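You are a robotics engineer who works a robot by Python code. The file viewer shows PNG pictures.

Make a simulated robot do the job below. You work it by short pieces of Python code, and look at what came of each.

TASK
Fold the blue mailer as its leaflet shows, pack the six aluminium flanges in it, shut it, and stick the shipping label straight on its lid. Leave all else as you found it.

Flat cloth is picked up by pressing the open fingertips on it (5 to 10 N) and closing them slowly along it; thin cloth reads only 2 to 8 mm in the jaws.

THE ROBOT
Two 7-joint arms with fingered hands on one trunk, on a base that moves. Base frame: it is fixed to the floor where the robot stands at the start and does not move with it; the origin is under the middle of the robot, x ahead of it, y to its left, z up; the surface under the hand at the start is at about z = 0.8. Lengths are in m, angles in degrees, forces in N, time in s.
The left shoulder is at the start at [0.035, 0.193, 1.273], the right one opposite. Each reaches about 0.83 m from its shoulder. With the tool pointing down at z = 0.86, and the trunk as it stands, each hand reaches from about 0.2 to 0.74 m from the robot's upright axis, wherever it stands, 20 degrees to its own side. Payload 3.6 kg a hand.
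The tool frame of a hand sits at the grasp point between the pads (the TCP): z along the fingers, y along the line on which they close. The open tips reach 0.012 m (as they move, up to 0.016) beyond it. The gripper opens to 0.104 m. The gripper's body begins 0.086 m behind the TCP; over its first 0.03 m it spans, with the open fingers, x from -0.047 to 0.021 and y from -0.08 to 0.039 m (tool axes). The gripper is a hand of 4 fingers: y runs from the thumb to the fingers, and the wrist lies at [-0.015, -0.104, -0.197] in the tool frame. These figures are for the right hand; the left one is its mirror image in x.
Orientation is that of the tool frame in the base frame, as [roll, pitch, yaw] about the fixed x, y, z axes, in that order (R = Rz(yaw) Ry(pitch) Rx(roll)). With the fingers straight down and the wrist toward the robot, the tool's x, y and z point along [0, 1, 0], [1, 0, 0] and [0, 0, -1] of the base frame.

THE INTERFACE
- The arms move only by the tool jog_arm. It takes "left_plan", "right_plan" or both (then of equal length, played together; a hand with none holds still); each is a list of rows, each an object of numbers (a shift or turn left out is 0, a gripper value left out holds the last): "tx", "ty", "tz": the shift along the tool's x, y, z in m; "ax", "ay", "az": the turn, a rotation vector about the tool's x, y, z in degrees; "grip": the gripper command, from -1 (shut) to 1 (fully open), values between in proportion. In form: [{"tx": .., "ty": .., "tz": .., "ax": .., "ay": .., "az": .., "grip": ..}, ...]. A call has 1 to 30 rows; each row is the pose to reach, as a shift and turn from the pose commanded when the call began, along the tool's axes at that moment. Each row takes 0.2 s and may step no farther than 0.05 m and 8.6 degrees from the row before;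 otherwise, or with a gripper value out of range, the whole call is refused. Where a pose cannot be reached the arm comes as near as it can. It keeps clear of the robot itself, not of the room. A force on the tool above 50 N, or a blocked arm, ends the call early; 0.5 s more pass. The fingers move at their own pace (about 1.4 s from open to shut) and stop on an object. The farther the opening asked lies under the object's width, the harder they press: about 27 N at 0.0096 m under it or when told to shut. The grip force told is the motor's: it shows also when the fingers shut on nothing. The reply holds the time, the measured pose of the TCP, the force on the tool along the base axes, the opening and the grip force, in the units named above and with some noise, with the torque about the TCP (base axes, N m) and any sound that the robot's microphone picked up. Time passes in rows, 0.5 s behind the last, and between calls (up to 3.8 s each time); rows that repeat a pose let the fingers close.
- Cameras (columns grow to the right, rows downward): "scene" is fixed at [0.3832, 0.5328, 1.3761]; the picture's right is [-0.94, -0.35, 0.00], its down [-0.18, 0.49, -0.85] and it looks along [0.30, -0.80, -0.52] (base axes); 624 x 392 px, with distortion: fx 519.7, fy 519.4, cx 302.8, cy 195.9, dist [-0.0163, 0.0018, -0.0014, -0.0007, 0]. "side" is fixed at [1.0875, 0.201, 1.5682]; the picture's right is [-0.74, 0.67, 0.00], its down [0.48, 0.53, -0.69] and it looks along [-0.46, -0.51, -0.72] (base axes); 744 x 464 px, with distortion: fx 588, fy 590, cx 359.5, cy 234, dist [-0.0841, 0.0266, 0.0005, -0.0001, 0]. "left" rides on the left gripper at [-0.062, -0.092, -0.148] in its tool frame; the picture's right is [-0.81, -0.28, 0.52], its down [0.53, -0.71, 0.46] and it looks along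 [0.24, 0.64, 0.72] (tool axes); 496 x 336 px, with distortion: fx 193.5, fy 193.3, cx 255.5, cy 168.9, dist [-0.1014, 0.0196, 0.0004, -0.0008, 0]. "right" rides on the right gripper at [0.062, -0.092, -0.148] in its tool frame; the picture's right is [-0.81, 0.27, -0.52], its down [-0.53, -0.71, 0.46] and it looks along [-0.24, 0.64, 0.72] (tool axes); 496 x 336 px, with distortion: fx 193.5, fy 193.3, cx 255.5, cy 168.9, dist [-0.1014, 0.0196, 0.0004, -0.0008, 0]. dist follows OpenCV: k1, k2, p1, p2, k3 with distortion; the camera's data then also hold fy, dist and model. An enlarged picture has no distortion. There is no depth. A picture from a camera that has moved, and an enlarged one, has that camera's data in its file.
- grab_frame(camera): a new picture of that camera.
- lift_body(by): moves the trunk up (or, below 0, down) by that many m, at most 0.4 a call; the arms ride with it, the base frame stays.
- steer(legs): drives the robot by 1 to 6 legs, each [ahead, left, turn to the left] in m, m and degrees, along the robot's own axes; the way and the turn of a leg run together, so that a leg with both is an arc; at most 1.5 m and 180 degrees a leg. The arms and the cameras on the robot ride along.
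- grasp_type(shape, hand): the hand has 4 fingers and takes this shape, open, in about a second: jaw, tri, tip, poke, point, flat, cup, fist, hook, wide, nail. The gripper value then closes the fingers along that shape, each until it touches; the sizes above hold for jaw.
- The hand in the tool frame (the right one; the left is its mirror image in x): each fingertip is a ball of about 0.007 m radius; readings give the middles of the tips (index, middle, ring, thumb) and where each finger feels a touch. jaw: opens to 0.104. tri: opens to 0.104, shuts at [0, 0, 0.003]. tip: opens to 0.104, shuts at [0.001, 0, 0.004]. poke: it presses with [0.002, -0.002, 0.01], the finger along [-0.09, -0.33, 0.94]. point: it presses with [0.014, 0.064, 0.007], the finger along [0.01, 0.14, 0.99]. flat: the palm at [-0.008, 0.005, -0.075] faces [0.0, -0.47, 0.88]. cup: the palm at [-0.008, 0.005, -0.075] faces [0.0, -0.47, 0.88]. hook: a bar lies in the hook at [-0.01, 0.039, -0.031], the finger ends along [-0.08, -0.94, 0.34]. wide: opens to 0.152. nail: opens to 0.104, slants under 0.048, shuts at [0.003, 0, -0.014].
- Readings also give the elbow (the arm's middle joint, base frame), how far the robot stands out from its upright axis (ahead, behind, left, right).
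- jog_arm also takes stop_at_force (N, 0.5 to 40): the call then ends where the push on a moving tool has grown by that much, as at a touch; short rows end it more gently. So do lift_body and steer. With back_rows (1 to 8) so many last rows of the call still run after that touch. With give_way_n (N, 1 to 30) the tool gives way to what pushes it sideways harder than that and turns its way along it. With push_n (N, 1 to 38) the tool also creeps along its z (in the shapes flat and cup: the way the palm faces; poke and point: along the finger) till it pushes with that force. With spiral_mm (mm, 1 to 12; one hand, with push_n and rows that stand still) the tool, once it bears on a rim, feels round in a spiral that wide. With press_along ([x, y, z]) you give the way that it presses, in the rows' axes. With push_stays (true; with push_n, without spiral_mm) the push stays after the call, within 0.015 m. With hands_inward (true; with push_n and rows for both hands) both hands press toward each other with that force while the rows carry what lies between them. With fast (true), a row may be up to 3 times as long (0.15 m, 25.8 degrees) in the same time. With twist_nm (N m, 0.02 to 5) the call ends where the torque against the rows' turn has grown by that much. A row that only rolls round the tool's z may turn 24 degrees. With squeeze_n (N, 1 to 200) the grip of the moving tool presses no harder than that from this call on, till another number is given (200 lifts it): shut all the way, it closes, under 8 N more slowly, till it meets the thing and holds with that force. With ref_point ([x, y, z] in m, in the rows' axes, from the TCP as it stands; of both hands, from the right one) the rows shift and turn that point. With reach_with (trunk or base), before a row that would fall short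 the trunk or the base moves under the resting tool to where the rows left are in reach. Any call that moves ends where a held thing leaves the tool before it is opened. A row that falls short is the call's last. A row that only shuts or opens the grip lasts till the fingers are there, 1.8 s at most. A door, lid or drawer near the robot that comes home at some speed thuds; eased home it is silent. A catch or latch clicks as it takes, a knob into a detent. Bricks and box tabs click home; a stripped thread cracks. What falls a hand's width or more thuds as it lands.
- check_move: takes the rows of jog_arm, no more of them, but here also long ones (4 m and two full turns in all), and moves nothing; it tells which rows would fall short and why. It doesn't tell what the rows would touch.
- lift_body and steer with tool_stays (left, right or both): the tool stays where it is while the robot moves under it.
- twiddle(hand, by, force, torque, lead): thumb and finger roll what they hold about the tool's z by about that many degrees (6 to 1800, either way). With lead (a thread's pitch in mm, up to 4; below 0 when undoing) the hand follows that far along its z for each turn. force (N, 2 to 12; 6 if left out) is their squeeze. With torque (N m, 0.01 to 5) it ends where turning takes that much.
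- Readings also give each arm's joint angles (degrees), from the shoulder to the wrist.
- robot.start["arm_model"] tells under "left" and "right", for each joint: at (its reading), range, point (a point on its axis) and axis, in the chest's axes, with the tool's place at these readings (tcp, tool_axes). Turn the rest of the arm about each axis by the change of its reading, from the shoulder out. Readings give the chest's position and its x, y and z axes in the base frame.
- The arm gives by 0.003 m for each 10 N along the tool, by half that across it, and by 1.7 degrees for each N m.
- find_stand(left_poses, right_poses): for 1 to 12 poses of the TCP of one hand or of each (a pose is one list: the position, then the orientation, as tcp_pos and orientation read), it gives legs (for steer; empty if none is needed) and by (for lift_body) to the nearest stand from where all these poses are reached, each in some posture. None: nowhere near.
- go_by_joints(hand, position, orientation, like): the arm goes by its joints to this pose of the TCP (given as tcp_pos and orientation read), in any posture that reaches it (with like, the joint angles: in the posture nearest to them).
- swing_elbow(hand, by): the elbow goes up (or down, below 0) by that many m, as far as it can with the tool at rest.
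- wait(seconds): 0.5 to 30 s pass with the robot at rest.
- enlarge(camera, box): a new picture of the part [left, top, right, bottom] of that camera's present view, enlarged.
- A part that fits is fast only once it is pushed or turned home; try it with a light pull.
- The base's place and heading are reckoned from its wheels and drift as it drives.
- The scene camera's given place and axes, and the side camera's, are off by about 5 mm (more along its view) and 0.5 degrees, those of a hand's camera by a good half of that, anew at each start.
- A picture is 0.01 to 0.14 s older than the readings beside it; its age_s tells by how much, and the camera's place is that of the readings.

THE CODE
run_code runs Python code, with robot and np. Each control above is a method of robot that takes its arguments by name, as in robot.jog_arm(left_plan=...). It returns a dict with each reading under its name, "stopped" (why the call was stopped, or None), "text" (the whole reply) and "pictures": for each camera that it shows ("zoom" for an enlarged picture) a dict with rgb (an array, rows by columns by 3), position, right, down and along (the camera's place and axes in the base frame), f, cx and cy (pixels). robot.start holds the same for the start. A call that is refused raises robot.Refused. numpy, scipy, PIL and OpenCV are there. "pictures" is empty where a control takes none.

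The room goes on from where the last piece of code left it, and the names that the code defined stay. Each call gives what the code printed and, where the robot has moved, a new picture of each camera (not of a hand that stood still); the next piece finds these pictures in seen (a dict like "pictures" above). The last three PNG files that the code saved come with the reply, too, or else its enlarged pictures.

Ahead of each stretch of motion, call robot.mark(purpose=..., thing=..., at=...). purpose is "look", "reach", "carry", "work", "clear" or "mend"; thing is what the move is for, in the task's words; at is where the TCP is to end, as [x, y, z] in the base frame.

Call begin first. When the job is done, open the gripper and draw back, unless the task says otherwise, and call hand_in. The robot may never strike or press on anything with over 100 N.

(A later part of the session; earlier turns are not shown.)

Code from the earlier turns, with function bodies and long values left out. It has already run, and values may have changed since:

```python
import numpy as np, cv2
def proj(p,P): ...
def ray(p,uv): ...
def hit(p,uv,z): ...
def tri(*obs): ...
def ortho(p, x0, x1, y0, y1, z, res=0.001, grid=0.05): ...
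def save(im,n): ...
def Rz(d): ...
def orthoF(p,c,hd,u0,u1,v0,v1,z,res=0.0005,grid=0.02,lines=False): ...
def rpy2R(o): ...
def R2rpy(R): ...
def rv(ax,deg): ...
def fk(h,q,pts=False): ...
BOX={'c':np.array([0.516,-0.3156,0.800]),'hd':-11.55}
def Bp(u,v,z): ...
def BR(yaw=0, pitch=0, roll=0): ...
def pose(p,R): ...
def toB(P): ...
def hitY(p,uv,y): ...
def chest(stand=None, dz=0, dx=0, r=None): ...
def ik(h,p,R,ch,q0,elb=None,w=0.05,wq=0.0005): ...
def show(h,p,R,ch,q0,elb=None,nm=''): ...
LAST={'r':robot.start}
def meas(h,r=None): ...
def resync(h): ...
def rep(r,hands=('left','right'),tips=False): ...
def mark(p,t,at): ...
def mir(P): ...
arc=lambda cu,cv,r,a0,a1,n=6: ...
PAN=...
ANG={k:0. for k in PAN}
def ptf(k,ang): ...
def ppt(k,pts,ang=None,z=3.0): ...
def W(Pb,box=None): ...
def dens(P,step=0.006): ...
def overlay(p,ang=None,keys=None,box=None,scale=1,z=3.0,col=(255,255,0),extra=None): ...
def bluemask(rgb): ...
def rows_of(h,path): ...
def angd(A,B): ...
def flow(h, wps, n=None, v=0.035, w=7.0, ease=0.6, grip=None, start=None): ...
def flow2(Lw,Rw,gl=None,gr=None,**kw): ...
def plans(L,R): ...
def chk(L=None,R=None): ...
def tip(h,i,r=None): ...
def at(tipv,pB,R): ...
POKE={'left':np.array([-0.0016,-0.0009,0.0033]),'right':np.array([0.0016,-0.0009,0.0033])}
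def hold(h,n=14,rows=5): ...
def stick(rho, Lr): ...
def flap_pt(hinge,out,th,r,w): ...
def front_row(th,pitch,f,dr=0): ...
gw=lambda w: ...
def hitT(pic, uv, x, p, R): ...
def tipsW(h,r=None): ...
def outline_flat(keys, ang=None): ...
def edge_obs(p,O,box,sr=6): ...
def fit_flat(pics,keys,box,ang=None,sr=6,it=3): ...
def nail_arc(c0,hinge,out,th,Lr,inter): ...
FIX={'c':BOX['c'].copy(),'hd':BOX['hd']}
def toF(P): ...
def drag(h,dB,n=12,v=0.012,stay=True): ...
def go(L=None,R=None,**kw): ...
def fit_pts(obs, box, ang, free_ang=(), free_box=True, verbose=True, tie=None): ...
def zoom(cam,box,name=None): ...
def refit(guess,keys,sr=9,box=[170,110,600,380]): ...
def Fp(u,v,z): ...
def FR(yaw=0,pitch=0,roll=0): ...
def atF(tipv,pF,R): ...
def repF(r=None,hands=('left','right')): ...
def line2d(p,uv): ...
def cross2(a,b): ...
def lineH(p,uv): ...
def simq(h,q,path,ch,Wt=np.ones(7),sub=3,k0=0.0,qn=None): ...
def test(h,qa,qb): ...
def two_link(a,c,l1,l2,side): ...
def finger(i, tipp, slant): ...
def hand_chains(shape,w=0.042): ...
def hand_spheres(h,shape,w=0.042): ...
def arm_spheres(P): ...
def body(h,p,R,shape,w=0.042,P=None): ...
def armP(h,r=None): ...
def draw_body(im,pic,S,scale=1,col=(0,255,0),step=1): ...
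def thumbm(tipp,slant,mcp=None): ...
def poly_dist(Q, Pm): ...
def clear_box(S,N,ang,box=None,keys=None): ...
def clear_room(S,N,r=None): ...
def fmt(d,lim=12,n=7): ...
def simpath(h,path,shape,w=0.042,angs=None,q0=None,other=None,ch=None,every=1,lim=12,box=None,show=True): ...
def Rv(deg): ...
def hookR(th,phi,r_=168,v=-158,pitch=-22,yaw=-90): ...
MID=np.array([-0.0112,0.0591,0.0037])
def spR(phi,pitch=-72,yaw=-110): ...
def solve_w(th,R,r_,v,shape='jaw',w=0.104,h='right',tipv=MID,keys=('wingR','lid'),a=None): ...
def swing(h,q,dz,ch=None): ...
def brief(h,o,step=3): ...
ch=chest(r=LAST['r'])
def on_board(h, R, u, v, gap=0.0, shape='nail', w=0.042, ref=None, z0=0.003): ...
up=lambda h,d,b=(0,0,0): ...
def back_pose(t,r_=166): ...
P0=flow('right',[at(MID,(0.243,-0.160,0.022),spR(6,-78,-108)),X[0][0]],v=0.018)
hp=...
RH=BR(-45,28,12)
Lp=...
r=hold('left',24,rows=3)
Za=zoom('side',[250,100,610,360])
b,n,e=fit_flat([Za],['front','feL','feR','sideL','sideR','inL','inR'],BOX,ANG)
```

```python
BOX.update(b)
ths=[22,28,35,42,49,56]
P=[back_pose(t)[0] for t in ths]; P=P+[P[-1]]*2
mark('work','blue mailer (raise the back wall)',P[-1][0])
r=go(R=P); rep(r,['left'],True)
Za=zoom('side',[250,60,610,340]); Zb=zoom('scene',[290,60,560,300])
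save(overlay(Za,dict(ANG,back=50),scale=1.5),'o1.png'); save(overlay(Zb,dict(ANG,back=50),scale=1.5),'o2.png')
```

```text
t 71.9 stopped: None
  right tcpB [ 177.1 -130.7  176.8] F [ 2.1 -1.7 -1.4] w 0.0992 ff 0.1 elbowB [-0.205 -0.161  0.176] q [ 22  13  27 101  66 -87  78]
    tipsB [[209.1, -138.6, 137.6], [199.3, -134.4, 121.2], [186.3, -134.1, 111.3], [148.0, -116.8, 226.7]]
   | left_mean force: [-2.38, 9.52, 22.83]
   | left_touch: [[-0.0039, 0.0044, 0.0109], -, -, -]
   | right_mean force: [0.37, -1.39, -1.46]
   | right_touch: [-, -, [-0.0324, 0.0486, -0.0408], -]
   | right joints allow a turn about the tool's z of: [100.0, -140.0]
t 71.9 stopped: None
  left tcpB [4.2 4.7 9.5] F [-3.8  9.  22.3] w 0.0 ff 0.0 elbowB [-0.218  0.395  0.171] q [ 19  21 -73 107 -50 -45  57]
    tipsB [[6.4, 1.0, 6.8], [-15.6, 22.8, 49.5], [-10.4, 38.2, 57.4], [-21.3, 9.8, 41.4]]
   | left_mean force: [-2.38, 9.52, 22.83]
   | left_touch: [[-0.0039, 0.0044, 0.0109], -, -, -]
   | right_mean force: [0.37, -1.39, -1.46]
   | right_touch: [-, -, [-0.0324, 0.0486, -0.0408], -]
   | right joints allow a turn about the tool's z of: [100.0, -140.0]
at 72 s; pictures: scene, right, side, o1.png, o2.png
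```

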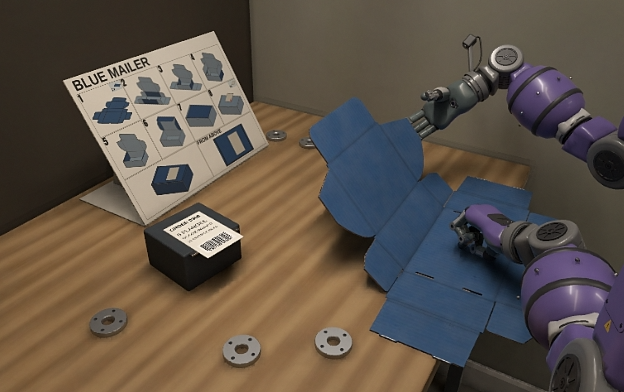

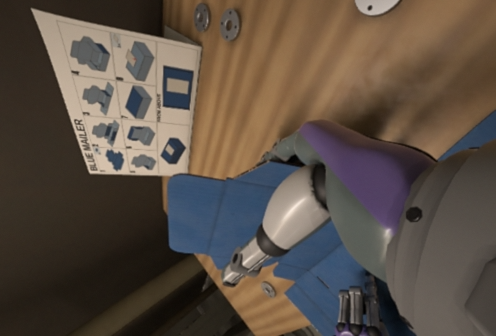

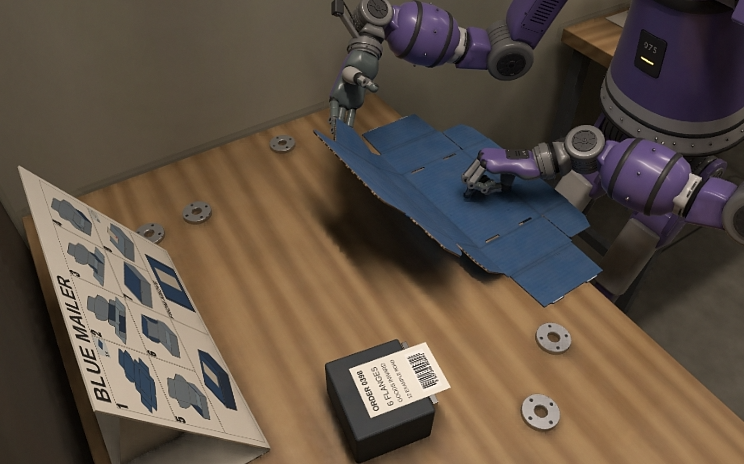

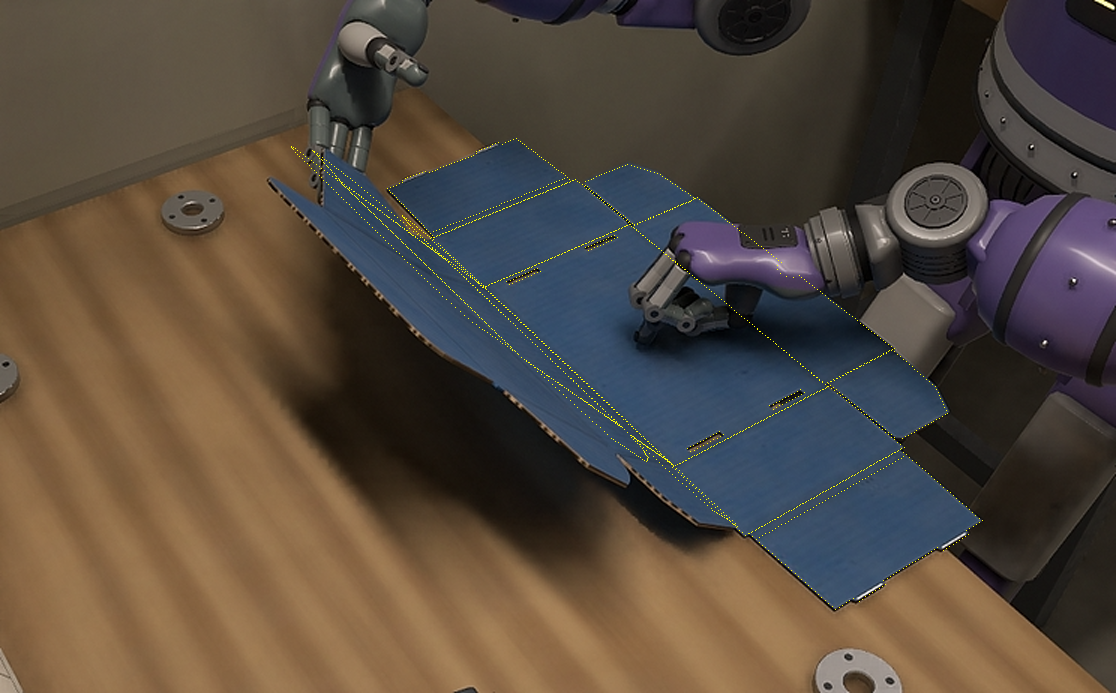

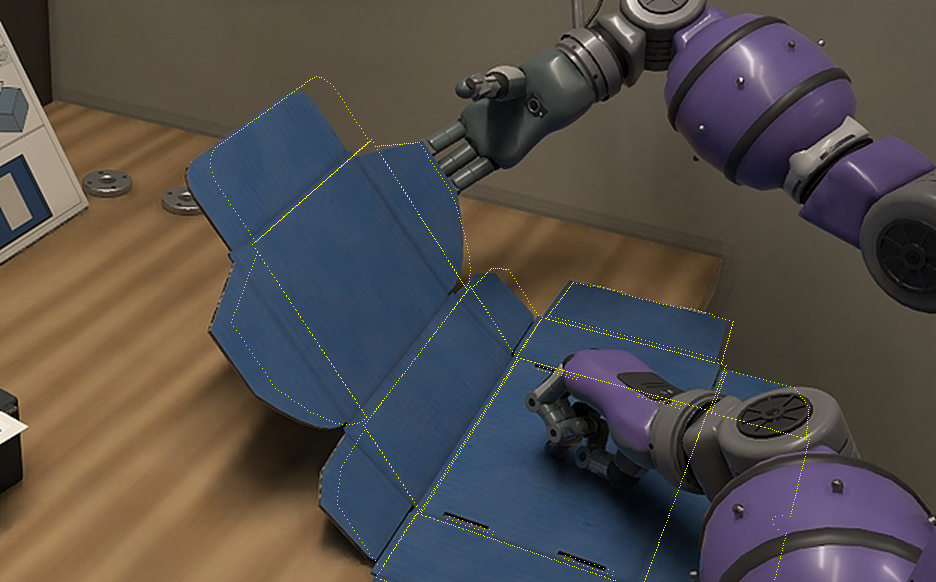

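```python
s=1/1.5
bx,a=fit_pts([(Zb,'wingL',(273,174),(209*s,329*s)),(Zb,'lid',(302.5,107.5),(229*s,254*s)),(Zb,'beL',(134,188),(320*s,478*s)),(Zb,'wingR',(273,-174),(422*s,141*s)),(Zb,'lid',(302.5,-107.5),(352*s,150*s)),(Za,'beL',(134,188),(698*s,524*s))],BOX,dict(ANG,back=45),['back','lid','wingR'],free_box=False)
ths=[63,70,77,84,91,98,104,110,114]
P=[back_pose(t)[0] for t in ths]; P=P+[P[-1]]*2
chk(R=P)
r=go(R=P); rep(r,['left'],True); print('elbow',toF(r['right_elbow']))
Za=zoom('side',[280,0,640,340]); Zb=zoom('scene',[330,30,600,370])
save(overlay(Za,dict(ANG,back=100),scale=1.5),'o1.png'); save(overlay(Zb,dict(ANG,back=100),scale=2),'o2.png')
```

```text
box in FIX [-158.6    9.5    0. ] hd 0.67 {'back': np.float64(41.4), 'lid': np.float64(4.9), 'wingR': np.float64(22.2)} res [ 3.1  2.8 20.   0.7  1.2  4.9]
CHECK: every row is in reach
right fingertips at the last pose, as now bent (base frame): [[0.394, -0.426, 0.991], [0.397, -0.423, 0.973], [0.393, -0.422, 0.956], [0.301, -0.376, 1.025]]
t 74.2 stopped: None
  right tcpB [   2.5 -125.2  204. ] F [-0.4 -1.8  0.3] w 0.1013 ff 0.1 elbowB [-0.424 -0.128  0.212] q [-21   8  33 119 111 -58  26]
    tipsB [[57.0, -142.3, 189.1], [53.0, -135.7, 173.4], [48.3, -134.0, 157.7], [-49.0, -104.6, 225.6]]
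   | left_mean force: [-3.17, 10.18, 23.77]
   | left_touch: [[-0.004, 0.0062, 0.0103], -, -, -]
   | right_mean force: [1.11, -2.21, 0.07]
   | right_touch: [-, -, [-0.0331, 0.0497, -0.0386], -]
   | right joints allow a turn about the tool's z of: [180.0, -30.0]
t 74.2 stopped: None
  left tcpB [4.4 5.9 9.2] F [-4.5 10.3 24.4] w 0.0 ff 0.0 elbowB [-0.218  0.395  0.174] q [ 19  21 -73 107 -50 -45  57]
    tipsB [[6.6, 0.8, 8.2], [-15.3, 24.0, 49.2], [-10.1, 39.4, 57.1], [-21.1, 11.0, 41.1]]
   | left_mean force: [-3.17, 10.18, 23.77]
   | left_touch: [[-0.004, 0.0062, 0.0103], -, -, -]
   | right_mean force: [1.11, -2.21, 0.07]
   | right_touch: [-, -, [-0.0331, 0.0497, -0.0386], -]
   | right joints allow a turn about the tool's z of: [180.0, -30.0]
elbow [-0.5812 -0.1232  0.2124]
at 74 s; pictures: scene, right, side, o1.png, o2.png
```

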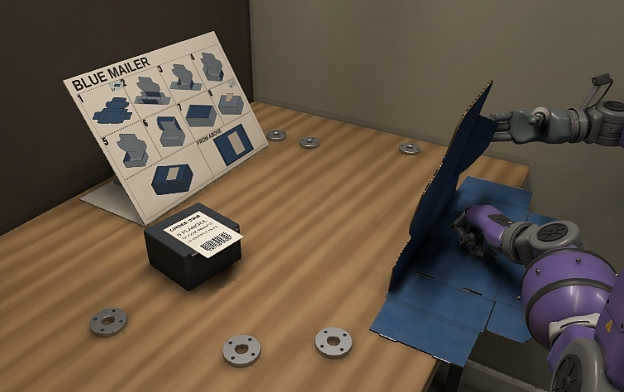

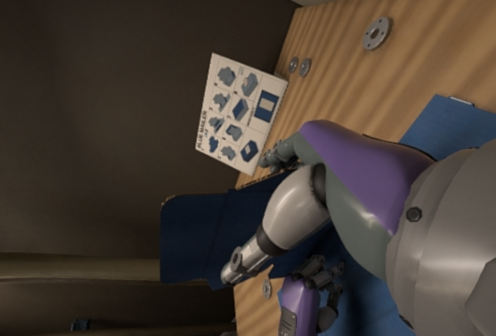

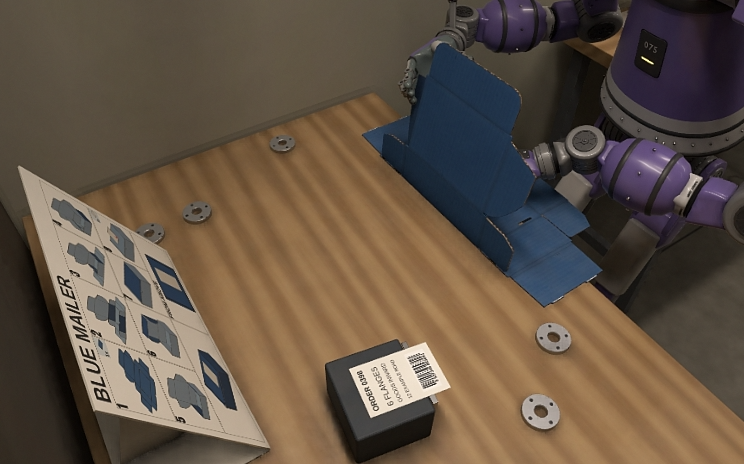

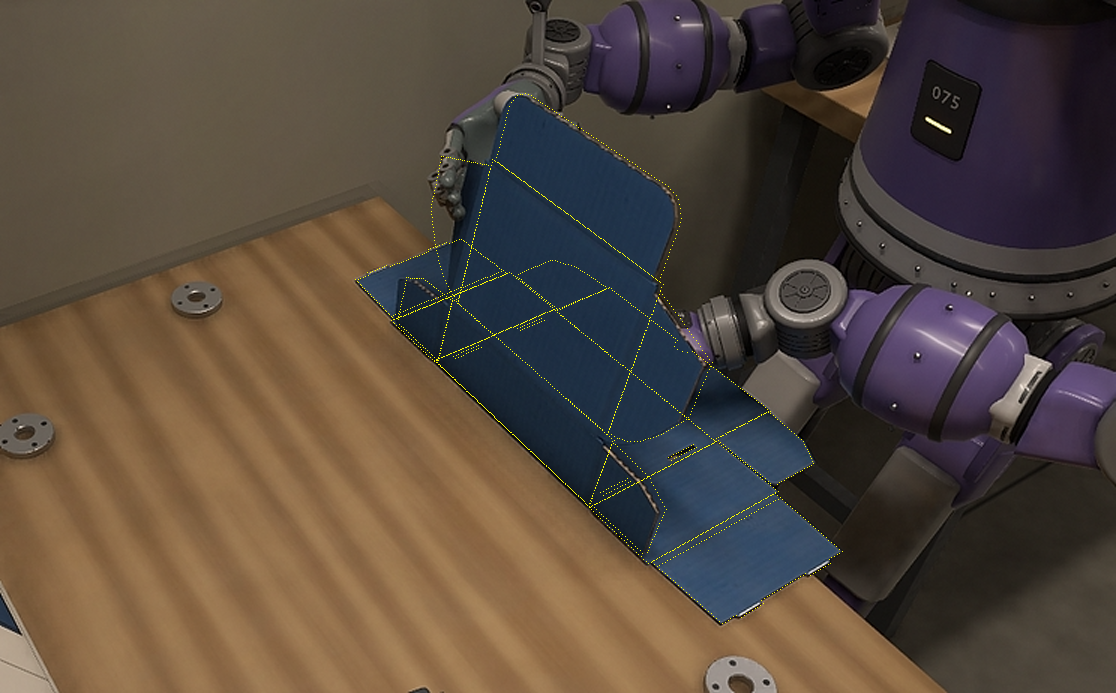

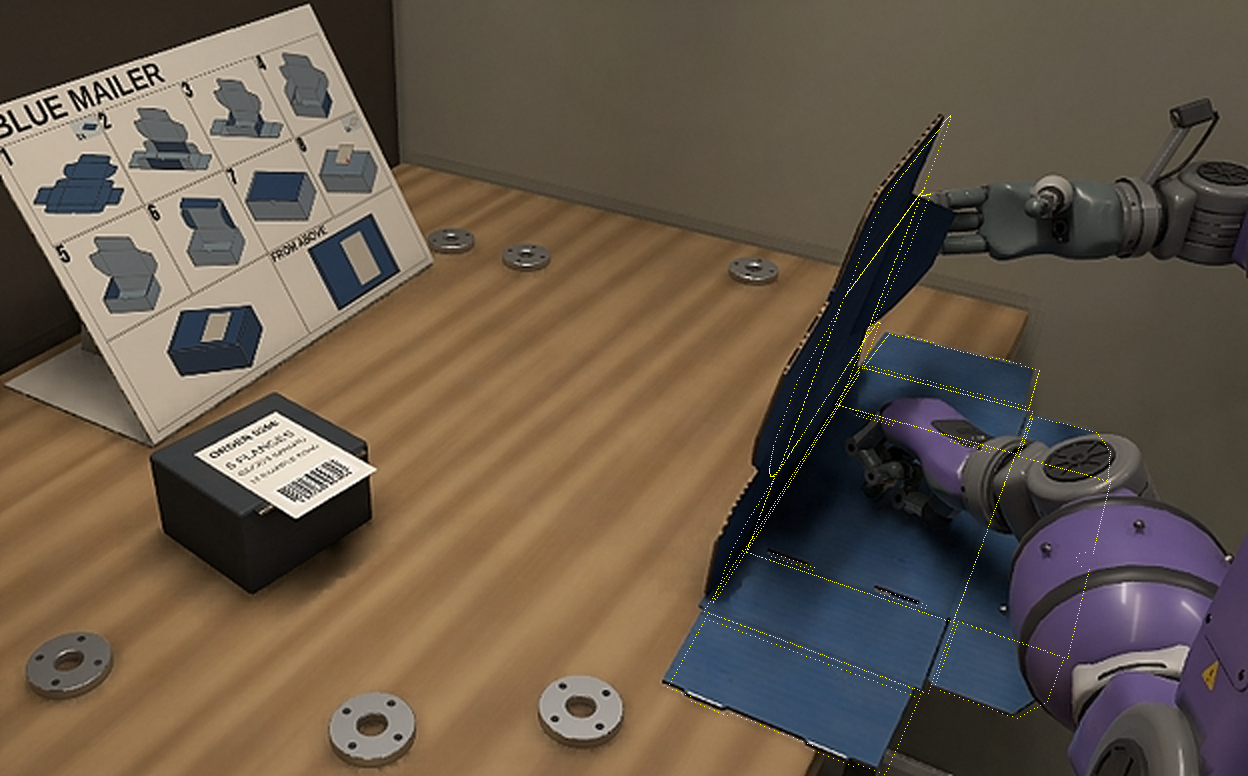

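```python
def pose_on(Rr,ang,u,v,keys=('wingR','lid'),gap=0):
    # right jaw: middle tip near lid-plane point (u,v), shifted along the lid normal until the fingers just touch the outer face
    Rl,tl=ptf('lid',ang); n=Rz(BOX['hd'])@Rl[:,2]; c=W(ppt('lid',[(u,v,-60)],ang))[0]; p=c-Rr@MID
    for k in range(25):
        S,N=body('right',p,Rr,'jaw',0.104); m=np.array([x[:3] in('ind','mid','rin') for x in N]); d=clear_box(S[m],N[m],ang,keys=keys); dm=min(d.values()) if d else 30
        if abs(dm-gap)<0.3: break
        p=p+n*(dm-gap)/1000*0.8
    return (p,Rr),min(d,key=d.get)
cur=dict(ANG,back=96,lid=5,wingR=28)
S,N=body('right',*meas('right'),'jaw',0.104); print('now',fmt(clear_box(S,N,cur)))
steps=[(dict(ANG,back=98,lid=5,wingR=24),spR(80,-78,-104)),(dict(ANG,back=102,lid=5,wingR=20),spR(87,-84,-100)),(dict(ANG,back=107,lid=5,wingR=18),spR(92,-88,-97))]
X=[pose_on(Rr,a,238,-128) for a,Rr in steps]; print([x[1] for x in X])
P=flow('right',[x[0] for x in X],v=0.012,w=5)
simpath('right',P,'jaw',0.104,angs=steps[-1][0],other=body('left',*meas('left'),'poke',P=armP('left')),lim=30); chk(R=P)
print([(toB(x[0]+x[1]@MID)*1000).round(0).tolist() for x in P])
```

```text
now wingR/ring1:-2 wingR/ring2:-1 wingR/ring0:1 wingR/middle2:8 wingR/middle1:8 wingR/middle0:8
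[('wingR', np.str_('ring2')), ('wingR', np.str_('ring2')), ('wingR', np.str_('ring2'))]
0 [-20   8  33 117 112 -61  23] e0 elb [-577 -124  209] wingR/ring0:4 wingR/ring1:10 wingR/middle0:13 wingR/ring2:18 wingR/palm:20 wingR/index0:22 wingR/middle1:23
1 [-17   9  33 113 115 -64  17] e0 elb [-565 -128  203] wingR/ring0:5 wingR/ring1:13 wingR/middle0:14 wingR/ring2:19 wingR/palm:19 wingR/index0:22 lid/ring2:23
2 [-14  10  32 108 117 -69  12] e0 elb [-551 -134  198] wingR/ring0:8 wingR/middle0:16 wingR/ring1:16 wingR/palm:18 wingR/ring2:20 lid/ring2:22 wingR/index0:24
3 [-12  11  33 104 119 -74   6] e0 elb [-541 -140  194] wingR/ring0:10 wingR/ring1:16 wingR/ring2:16 wingR/middle0:17 lid/ring2:20 wingR/palm:22 wingR/index0:24
4 [-11  12  33 100 121 -79   1] e0 elb [-533 -146  193] wingR/ring0:10 wingR/ring2:11 wingR/ring1:14 wingR/middle0:16 lid/ring2:17 wingR/middle2:18 lid/middle2:21
5 [-10  13  33  98 122 -82  -4] e0 elb [-528 -151  192] wingR/ring2:5 wingR/ring0:8 wingR/ring1:10 wingR/middle2:11 wingR/middle0:14 lid/ring2:15 wingR/middle1:16
6 [ -9  14  33  96 122 -85  -6] e0 elb [-526 -154  192] wingR/ring2:0 wingR/middle2:5 wingR/ring0:6 wingR/ring1:6 wingR/middle0:11 wingR/middle1:11 wingR/index2:12
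CHECK: every row is in reach
right fingertips at the last pose, as now bent (base frame): [[0.377, -0.416, 0.974], [0.378, -0.413, 0.957], [0.378, -0.414, 0.941], [0.26, -0.393, 0.964]]
[[52.0, -133.0, 168.0], [54.0, -130.0, 164.0], [55.0, -128.0, 161.0], [51.0, -128.0, 160.0], [43.0, -128.0, 159.0], [36.0, -128.0, 157.0], [30.0, -128.0, 156.0]]
at 74 s; pictures: scene, side
```

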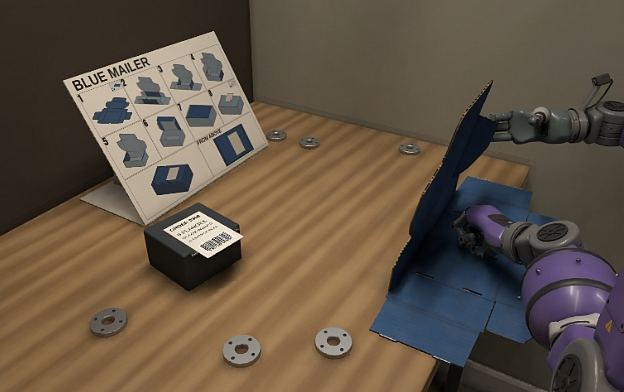

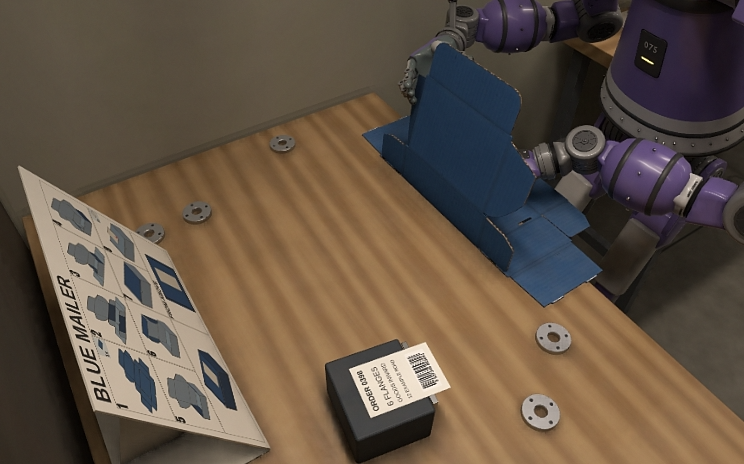

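```python
def blueness(p):
    f=p['rgb'].astype(np.float32); R_,G_,B_=f[...,0],f[...,1],f[...,2]
    b=(B_-R_)/(f.sum(2)+6); g=(G_-R_)/(f.sum(2)+6)
    m=np.clip((b+0.02)/0.12,0,1)*np.clip((g+0.01)/0.04,0,1); return m
def robot_mask(p,shapes,grow=0.004):
    m=np.zeros(p['rgb'].shape[:2],np.uint8)
    for h,(sh,w) in shapes.items():
        S,N=body(h,*meas(h),sh,w,P=armP(h))
        for s in S:
            z=(s[:3]-p['position'])@p['along']
            if z<0.02: continue
            u,v=proj(p,s[:3])[0]
            if abs(u)<5000 and abs(v)<5000: cv2.circle(m,(int(u),int(v)),int((s[3]*1.08+grow)*p['f']/z),1,-1)
    return m
def render(p,ang,box,ss=2):
    H,Wd=p['rgb'].shape[:2]; m=np.zeros((H*ss,Wd*ss),np.uint8)
    for k in PAN:
        for z in (0.5,2.5):
            Pw=W(ppt(k,PAN[k][3],ang,z),box)
            if ((Pw-p['position'])@p['along']).min()<0.02: continue
            uv=(proj(p,Pw)+0.5)*ss-0.5; cv2.fillPoly(m,[np.round(np.clip(uv,-2e4,2e4)*16).astype(np.int32)],255,cv2.LINE_AA,4)
    return cv2.resize(m,(Wd,H),interpolation=cv2.INTER_AREA).astype(np.float32)/255
def fit_sil(pics,shapes,ang,free,box=None,free_box=False,sig=(6,2)):
    box=box or BOX; D=[(p,blueness(p),1-robot_mask(p,shapes).astype(np.float32)) for p in pics]
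    def unpack(x):
        a=dict(ang); bx=dict(box)
        for k,v in zip(free,x): a[k]=ang[k]+v
        if free_box: bx={'c':box['c']+np.array([x[-3],x[-2],0])/1000,'hd':box['hd']+x[-1]*0.3}
        return a,bx
    x=np.zeros(len(free)+3*free_box)
    for sg in sig:
        def res(x):
            a,bx=unpack(x); return np.concatenate([cv2.GaussianBlur((render(p,a,bx)-b)*w,(0,0),sg)[::3,::3].ravel() for p,b,w in D]+[0.01*x])
        for it in range(6):
            r0=res(x); J=np.stack([(res(x+0.6*e)-res(x-0.6*e))/1.2 for e in np.eye(len(x))],1); dx=-np.linalg.solve(J.T@J+1e-3*np.eye(len(x)),J.T@r0); x=x+np.clip(dx,-6,6)
            if np.abs(dx).max()<0.1: break
    a,bx=unpack(x); print('sil',{k:round(float(a[k]),1) for k in free},'box',(toF(bx['c'])*1000).round(1),round(bx['hd']-FIX['hd'],2)); return a,bx
SH={'left':('poke',0),'right':('jaw',0.104)}
def look(name=None): return zoom('side',[300,0,660,340]),zoom('scene',[330,30,600,370])
a,_=fit_sil([Za,Zb],SH,cur,['back','lid','wingR','tuck'])
mark('work','blue mailer (overbend the back wall)',P[-1][0])
r=go(R=P+[P[-1]]*2)
Za,Zb=look(); a1,_=fit_sil([Za,Zb],SH,steps[-1][0],['back','lid','wingR','tuck'])
save(overlay(Za,a1,scale=1.3),'o1.png')
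pb,_=pose_on(spR(72,-82,-100),dict(ANG,back=78,lid=0,wingR=15),238,-135)
mark('clear','blue mailer (back wall)',pb[0])
r=go(R=flow('right',[pb],v=0.02))
Za,Zb=look(); a2,_=fit_sil([Za,Zb],SH,dict(ANG,back=88,wingR=15),['back','lid','wingR','tuck'])
save(overlay(Za,a2,scale=1.3),'o2.png'); save(overlay(Zb,a2,scale=1.8),'o3.png')
```

```text
sil {'back': 92.1, 'lid': 10.0, 'wingR': 29.8, 'tuck': -0.3} box [-158.6    9.5    0. ] 0.67
t 76.8 stopped: None
  right tcpB [ -26.6 -130.8  165.4] F [ 0.7 -0.2  0.9] w 0.1013 ff 0.1 elbowB [-0.371 -0.169  0.194] q [-10  16  31  96 125 -83  -8]
    tipsB [[31.9, -130.4, 173.5], [32.6, -126.9, 156.4], [33.6, -129.0, 139.4], [-85.9, -126.2, 163.8]]
   | left_mean force: [-2.43, 9.08, 23.26]
   | left_touch: [[-0.0038, 0.006, 0.0099], -, -, -]
   | right_mean force: [1.0, -0.28, 0.41]
   | right_touch: [-, -, [-0.0303, 0.0549, 0.0024], -]
   | right joints allow a turn about the tool's z of: [170.0, -70.0]
sil {'back': 104.7, 'lid': 4.0, 'wingR': 10.6, 'tuck': 2.0} box [-158.6    9.5    0. ] 0.67
t 78.5 stopped: None
  right tcpB [  64.1 -132.1  187.8] F [ 1.1 -1.2  0. ] w 0.1013 ff 0.1 elbowB [-0.342 -0.206  0.201] q [ -6  24  24 104 113 -63  24]
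    tipsB [[121.3, -137.9, 174.5], [116.3, -133.5, 158.3], [111.6, -134.5, 142.7], [8.9, -121.6, 207.5]]
   | left_touch: [[-0.0041, 0.0056, 0.0105], -, -, -]
   | right joints allow a turn about the tool's z of: [150.0, -110.0]
sil {'back': 77.1, 'lid': 3.0, 'wingR': 9.2, 'tuck': -4.7} box [-158.6    9.5    0. ] 0.67
at 78 s; pictures: scene, right, side, o1.png, o2.png, o3.png
```

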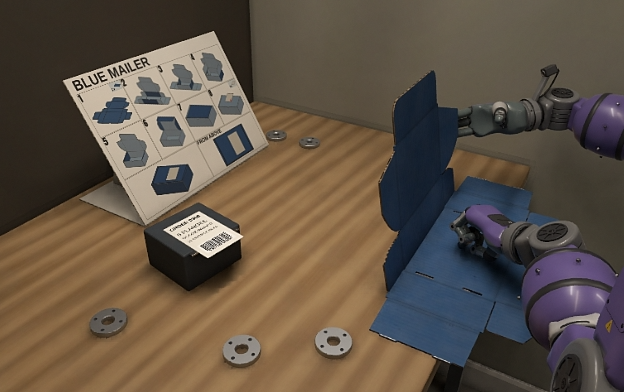

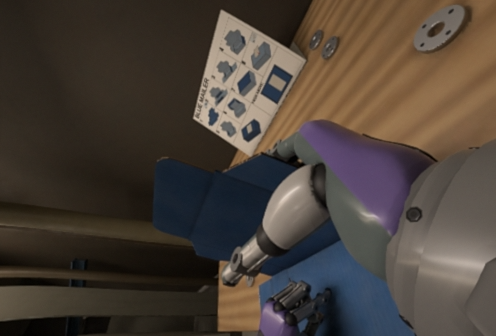

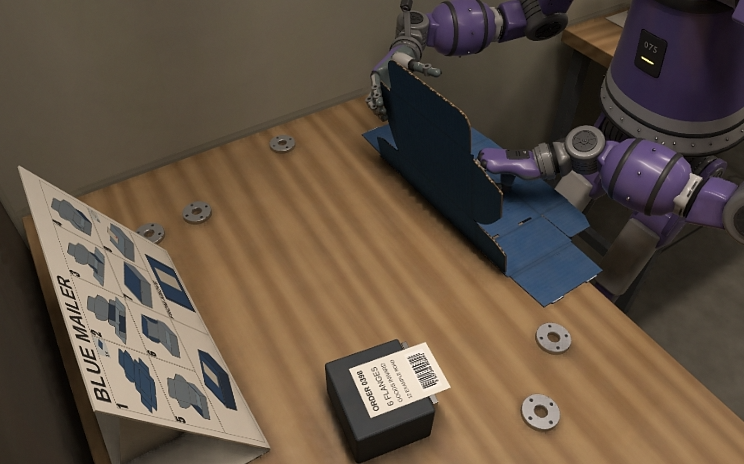

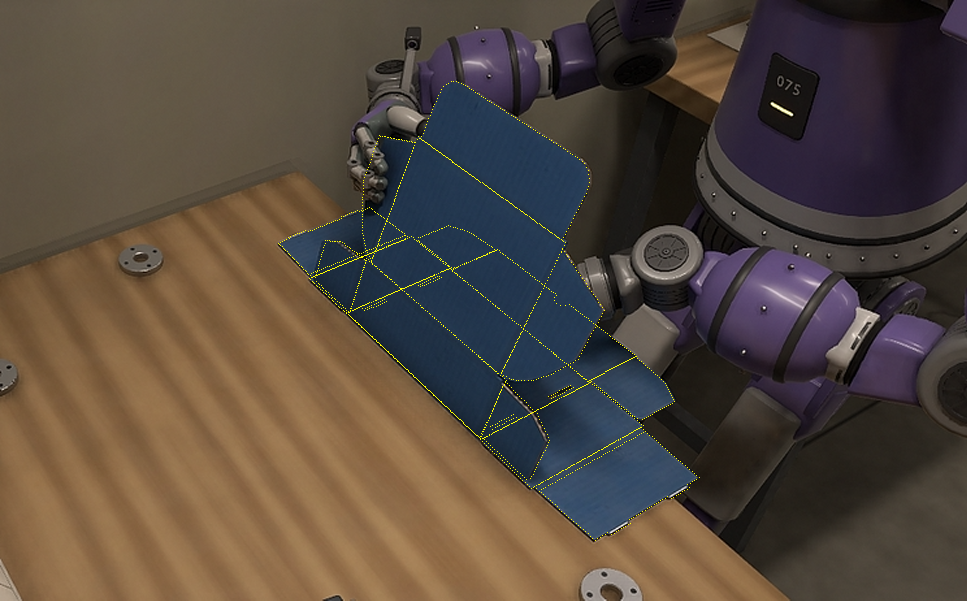

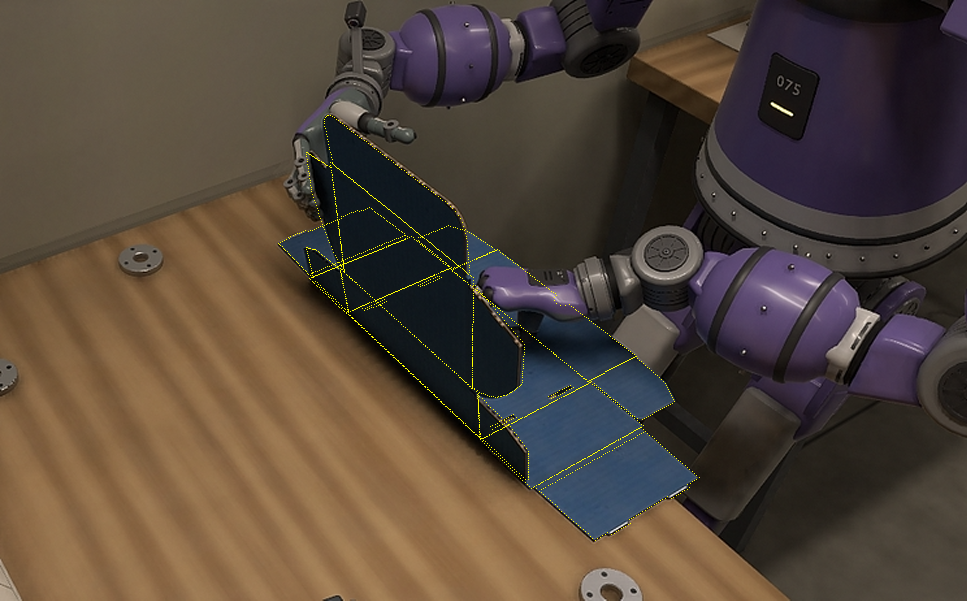

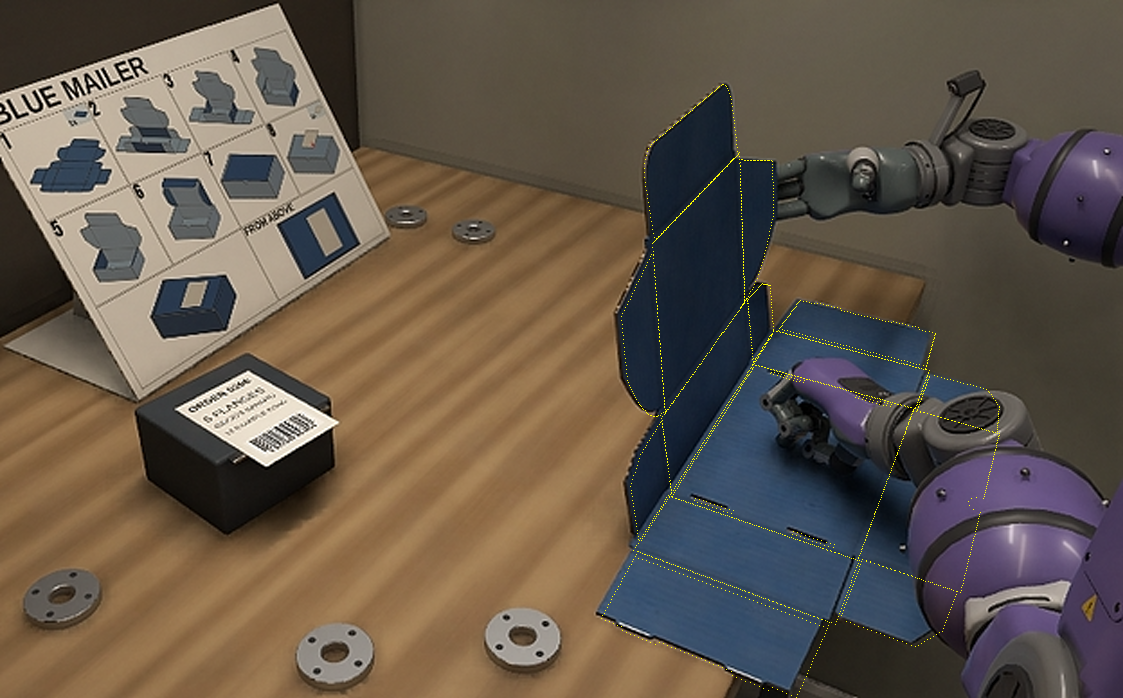

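```python
steps=[(dict(ANG,back=95,lid=3,wingR=14),spR(84,-86,-98)),(dict(ANG,back=108,lid=5,wingR=18),spR(92,-88,-97)),(dict(ANG,back=120.5,lid=5,wingR=18),spR(101,-88,-97))]
X=[pose_on(Rr,a,238,-128)[0] for a,Rr in steps]
P=flow('right',X,v=0.018,w=6)
oth=body('left',*meas('left'),'poke',P=armP('left')); print(fmt(clear_box(*oth,dict(ANG,back=118,lid=4))))
simpath('right',P,'jaw',0.104,angs=steps[-1][0],other=oth,lim=20,every=4); chk(R=P)
mark('work','blue mailer (overbend the back wall)',P[-1][0])
r=go(R=P+[P[-1]]*2)
Za,Zb=look(); a1,_=fit_sil([Za,Zb],SH,dict(ANG,back=118,lid=4,wingR=11),['back','lid','wingR','tuck'])
save(overlay(Za,a1,scale=1.3),'o1.png')
pb,_=pose_on(spR(80,-84,-100),dict(ANG,back=84,lid=0,wingR=10),238,-138)
mark('clear','blue mailer (back wall)',pb[0])
r=go(R=flow('right',[X[1],pb],v=0.022))
Za,Zb=look(); a2,_=fit_sil([Za,Zb],SH,dict(ANG,back=88,wingR=8),['back','lid','wingR','tuck'])
save(overlay(Za,a2,scale=1.3),'o2.png'); save(overlay(Zb,a2,scale=1.8),'o3.png')
```

```text
base/index2:-5 lid/ring1:9 lid/ring0:9 back/ring1:9 back/ring0:9 lid/palm:9
0 [ -7  22  25 104 114 -64  21] e0 elb [-508 -196  202] 
4 [-10  16  30  99 123 -79  -2] e0 elb [-529 -167  198] wingR/thumb2:11 wingR/thumb3:12 wingR/thumb1:13 wingR/thumb0:16
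8 [-10  13  33  88 127 -92 -22] e0 elb [-531 -149  193] wingR/ring2:0 wingR/ring0:6 wingR/ring1:6 wingR/middle2:6 wingR/middle0:12 wingR/middle1:12 wingR/index2:14
CHECK: every row is in reach
right fingertips at the last pose, as now bent (base frame): [[0.341, -0.41, 0.959], [0.345, -0.407, 0.942], [0.347, -0.409, 0.925], [0.227, -0.387, 0.931]]
t 81.1 stopped: None
  right tcpB [ -60.7 -133.6  141.3] F [ 1.1 -1.   1. ] w 0.1013 ff 0.1 elbowB [-0.37  -0.158  0.189] q [-10  13  33  88 128 -92 -21]
    tipsB [[-4.2, -133.4, 158.4], [-0.8, -129.9, 141.7], [2.4, -132.7, 126.2], [-119.0, -128.8, 130.4]]
   | left_mean force: [-2.5, 9.11, 24.91]
   | left_touch: [[-0.0042, 0.0052, 0.01], -, -, -]
   | right_mean force: [1.41, -0.96, 0.36]
   | right_touch: [-, -, [-0.0306, 0.0544, 0.002], -]
   | right joints allow a turn about the tool's z of: [180.0, -60.0]
sil {'back': 118.2, 'lid': 3.4, 'wingR': 19.4, 'tuck': 0.7} box [-158.6    9.5    0. ] 0.67
t 82.7 stopped: None
  right tcpB [  44.8 -137.6  183.4] F [ 0.   0.9 -0.4] w 0.1013 ff 0.1 elbowB [-0.342 -0.194  0.194] q [ -5  20  27  99 118 -70  12]
    tipsB [[103.5, -141.4, 178.4], [100.7, -137.1, 161.7], [99.9, -138.5, 146.5], [-12.9, -129.2, 195.1]]
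   | left_touch: [[-0.0038, 0.0053, 0.0099], -, -, -]
   | right joints allow a turn about the tool's z of: [150.0, -90.0]
sil {'back': 82.1, 'lid': 3.1, 'wingR': 8.9, 'tuck': -3.7} box [-158.6    9.5    0. ] 0.67
at 83 s; pictures: scene, right, side, o1.png, o2.png, o3.png
```

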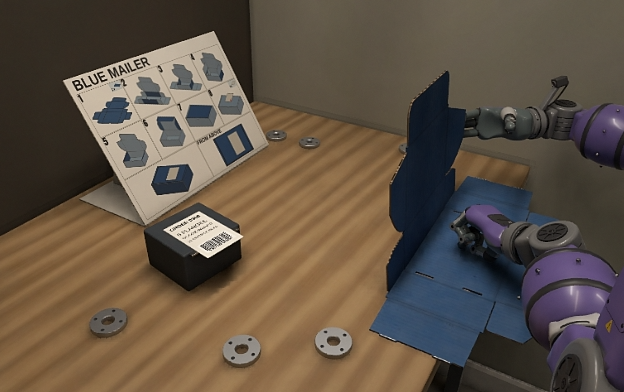

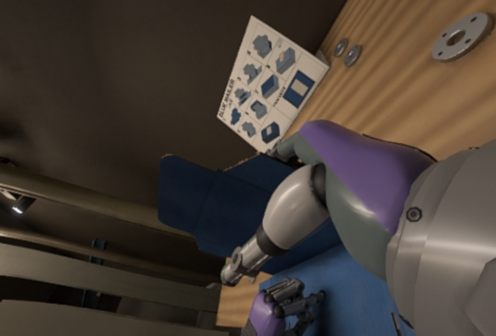

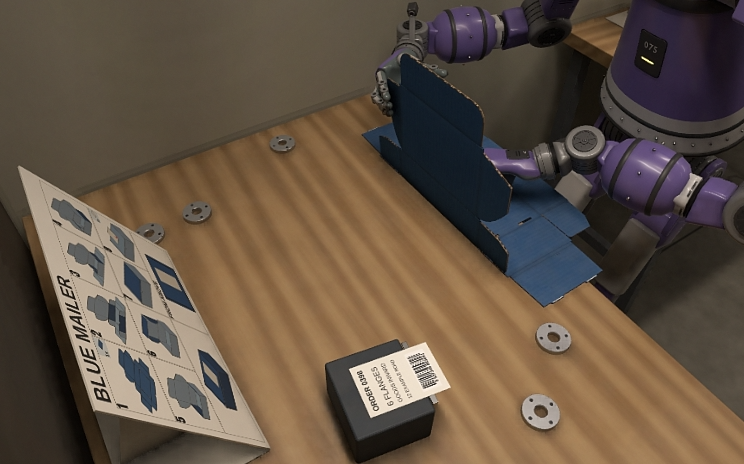

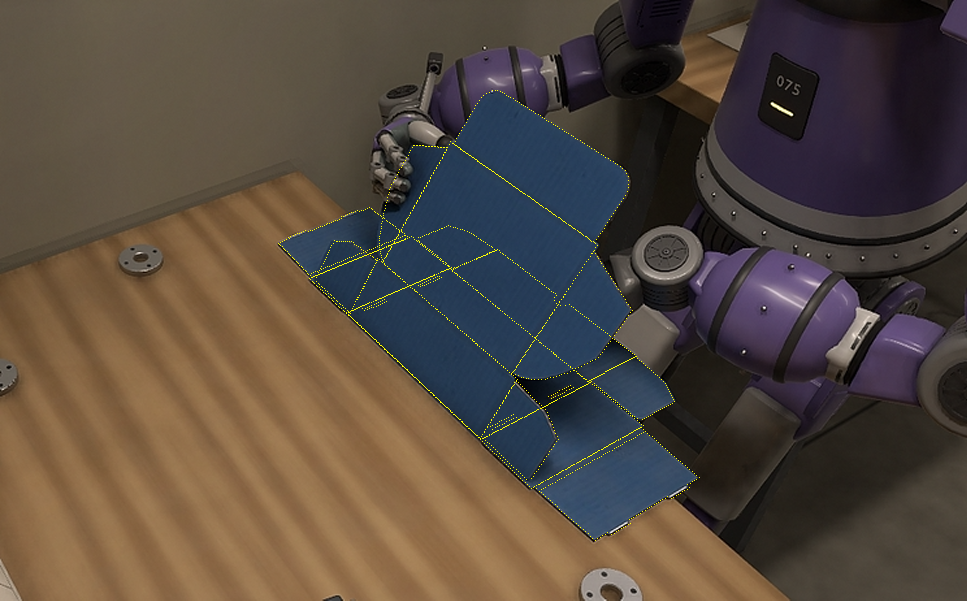

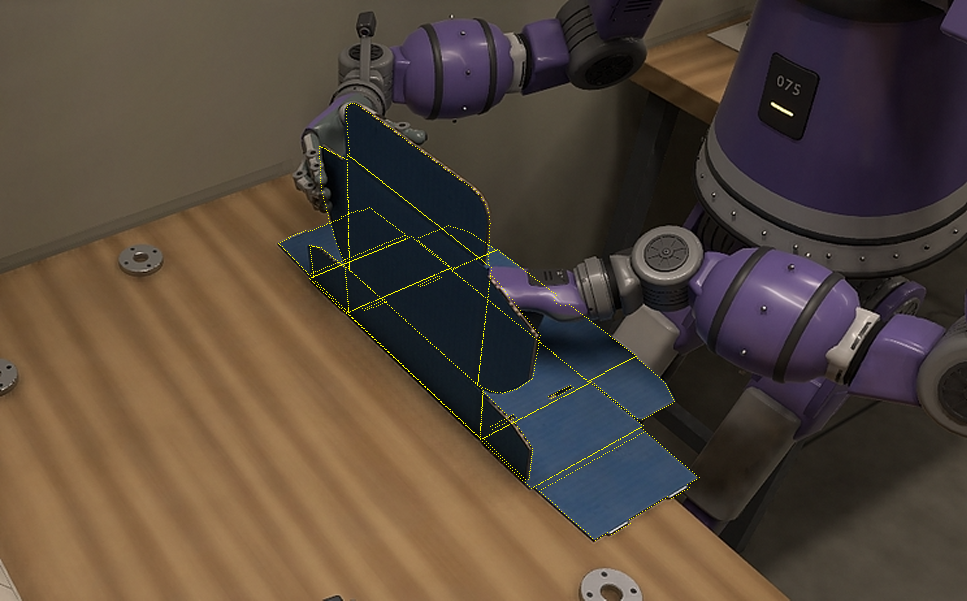

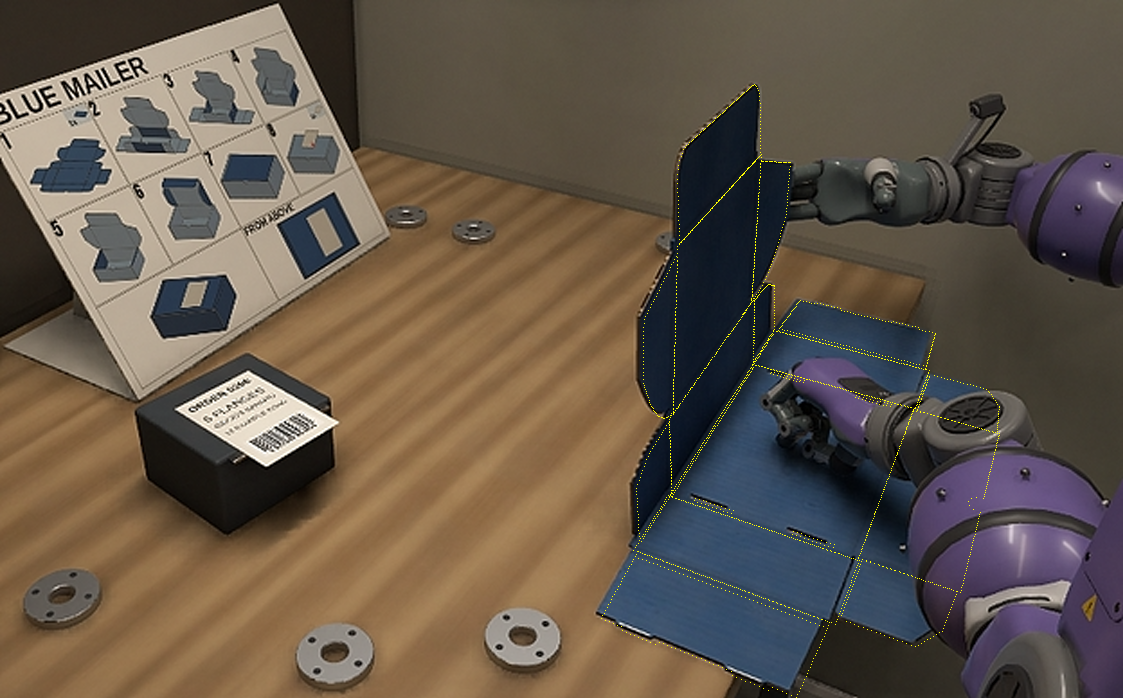

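```python
S,N=body('right',*meas('right'),'jaw',0.104); print(fmt(clear_box(S,N,a2),30))
zoom('side',[355,60,435,130],'o1.png'); zoom('right',[220,110,330,190],'o2.png');
```

```text
wingR/ring1:0 wingR/ring2:1 wingR/middle2:2 wingR/middle1:3 wingR/index2:4 wingR/ring0:5 wingR/middle0:6
at 83 s; pictures: o1.png, o2.png
```

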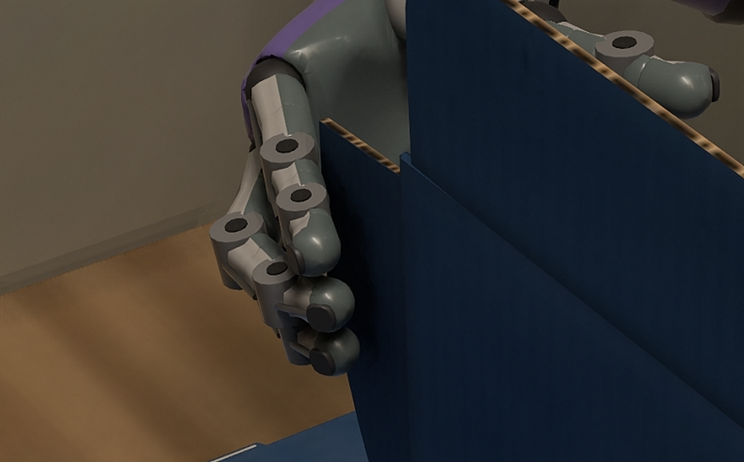

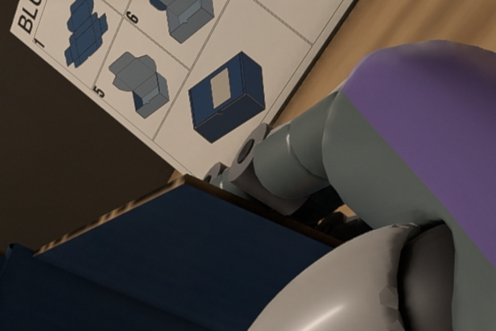

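```python
pb,_=pose_on(spR(62,-82,-102),dict(ANG,back=60,lid=0,wingR=6),238,-138)
pm,_=pose_on(spR(71,-83,-101),dict(ANG,back=72,lid=0,wingR=8),238,-138)
mark('look','blue mailer (back wall)',pb[0])
r=go(R=flow('right',[pm,pb],v=0.022))
Za,Zb=look(); a2,_=fit_sil([Za,Zb],SH,dict(ANG,back=70,wingR=8),['back','lid','wingR','tuck'],sig=(12,5,2))
S,N=body('right',*meas('right'),'jaw',0.104); print(fmt(clear_box(S,N,a2),30))
save(overlay(Za,a2,scale=1.3),'o2.png'); save(overlay(Zb,a2,scale=1.8),'o3.png')
```

```text
t 84.0 stopped: None
  right tcpB [ 119.5 -135.8  175.6] F [0.1 0.5 0.2] w 0.1013 ff 0.1 elbowB [-0.297 -0.238  0.207] q [  3  30  16  98 108 -58  37]
    tipsB [[173.4, -142.1, 152.3], [165.8, -137.1, 137.5], [160.2, -138.1, 123.3], [68.9, -125.0, 204.9]]
   | left_touch: [[-0.0047, 0.0055, 0.0098], -, -, -]
   | right joints allow a turn about the tool's z of: [120.0, -110.0]
sil {'back': 76.2, 'lid': 2.5, 'wingR': 12.4, 'tuck': -5.9} box [-158.6    9.5    0. ] 0.67
wingR/thumb2:24 wingR/thumb1:25 wingR/thumb0:26 wingR/thumb3:28
at 84 s; pictures: scene, right, side, o2.png, o3.png
```

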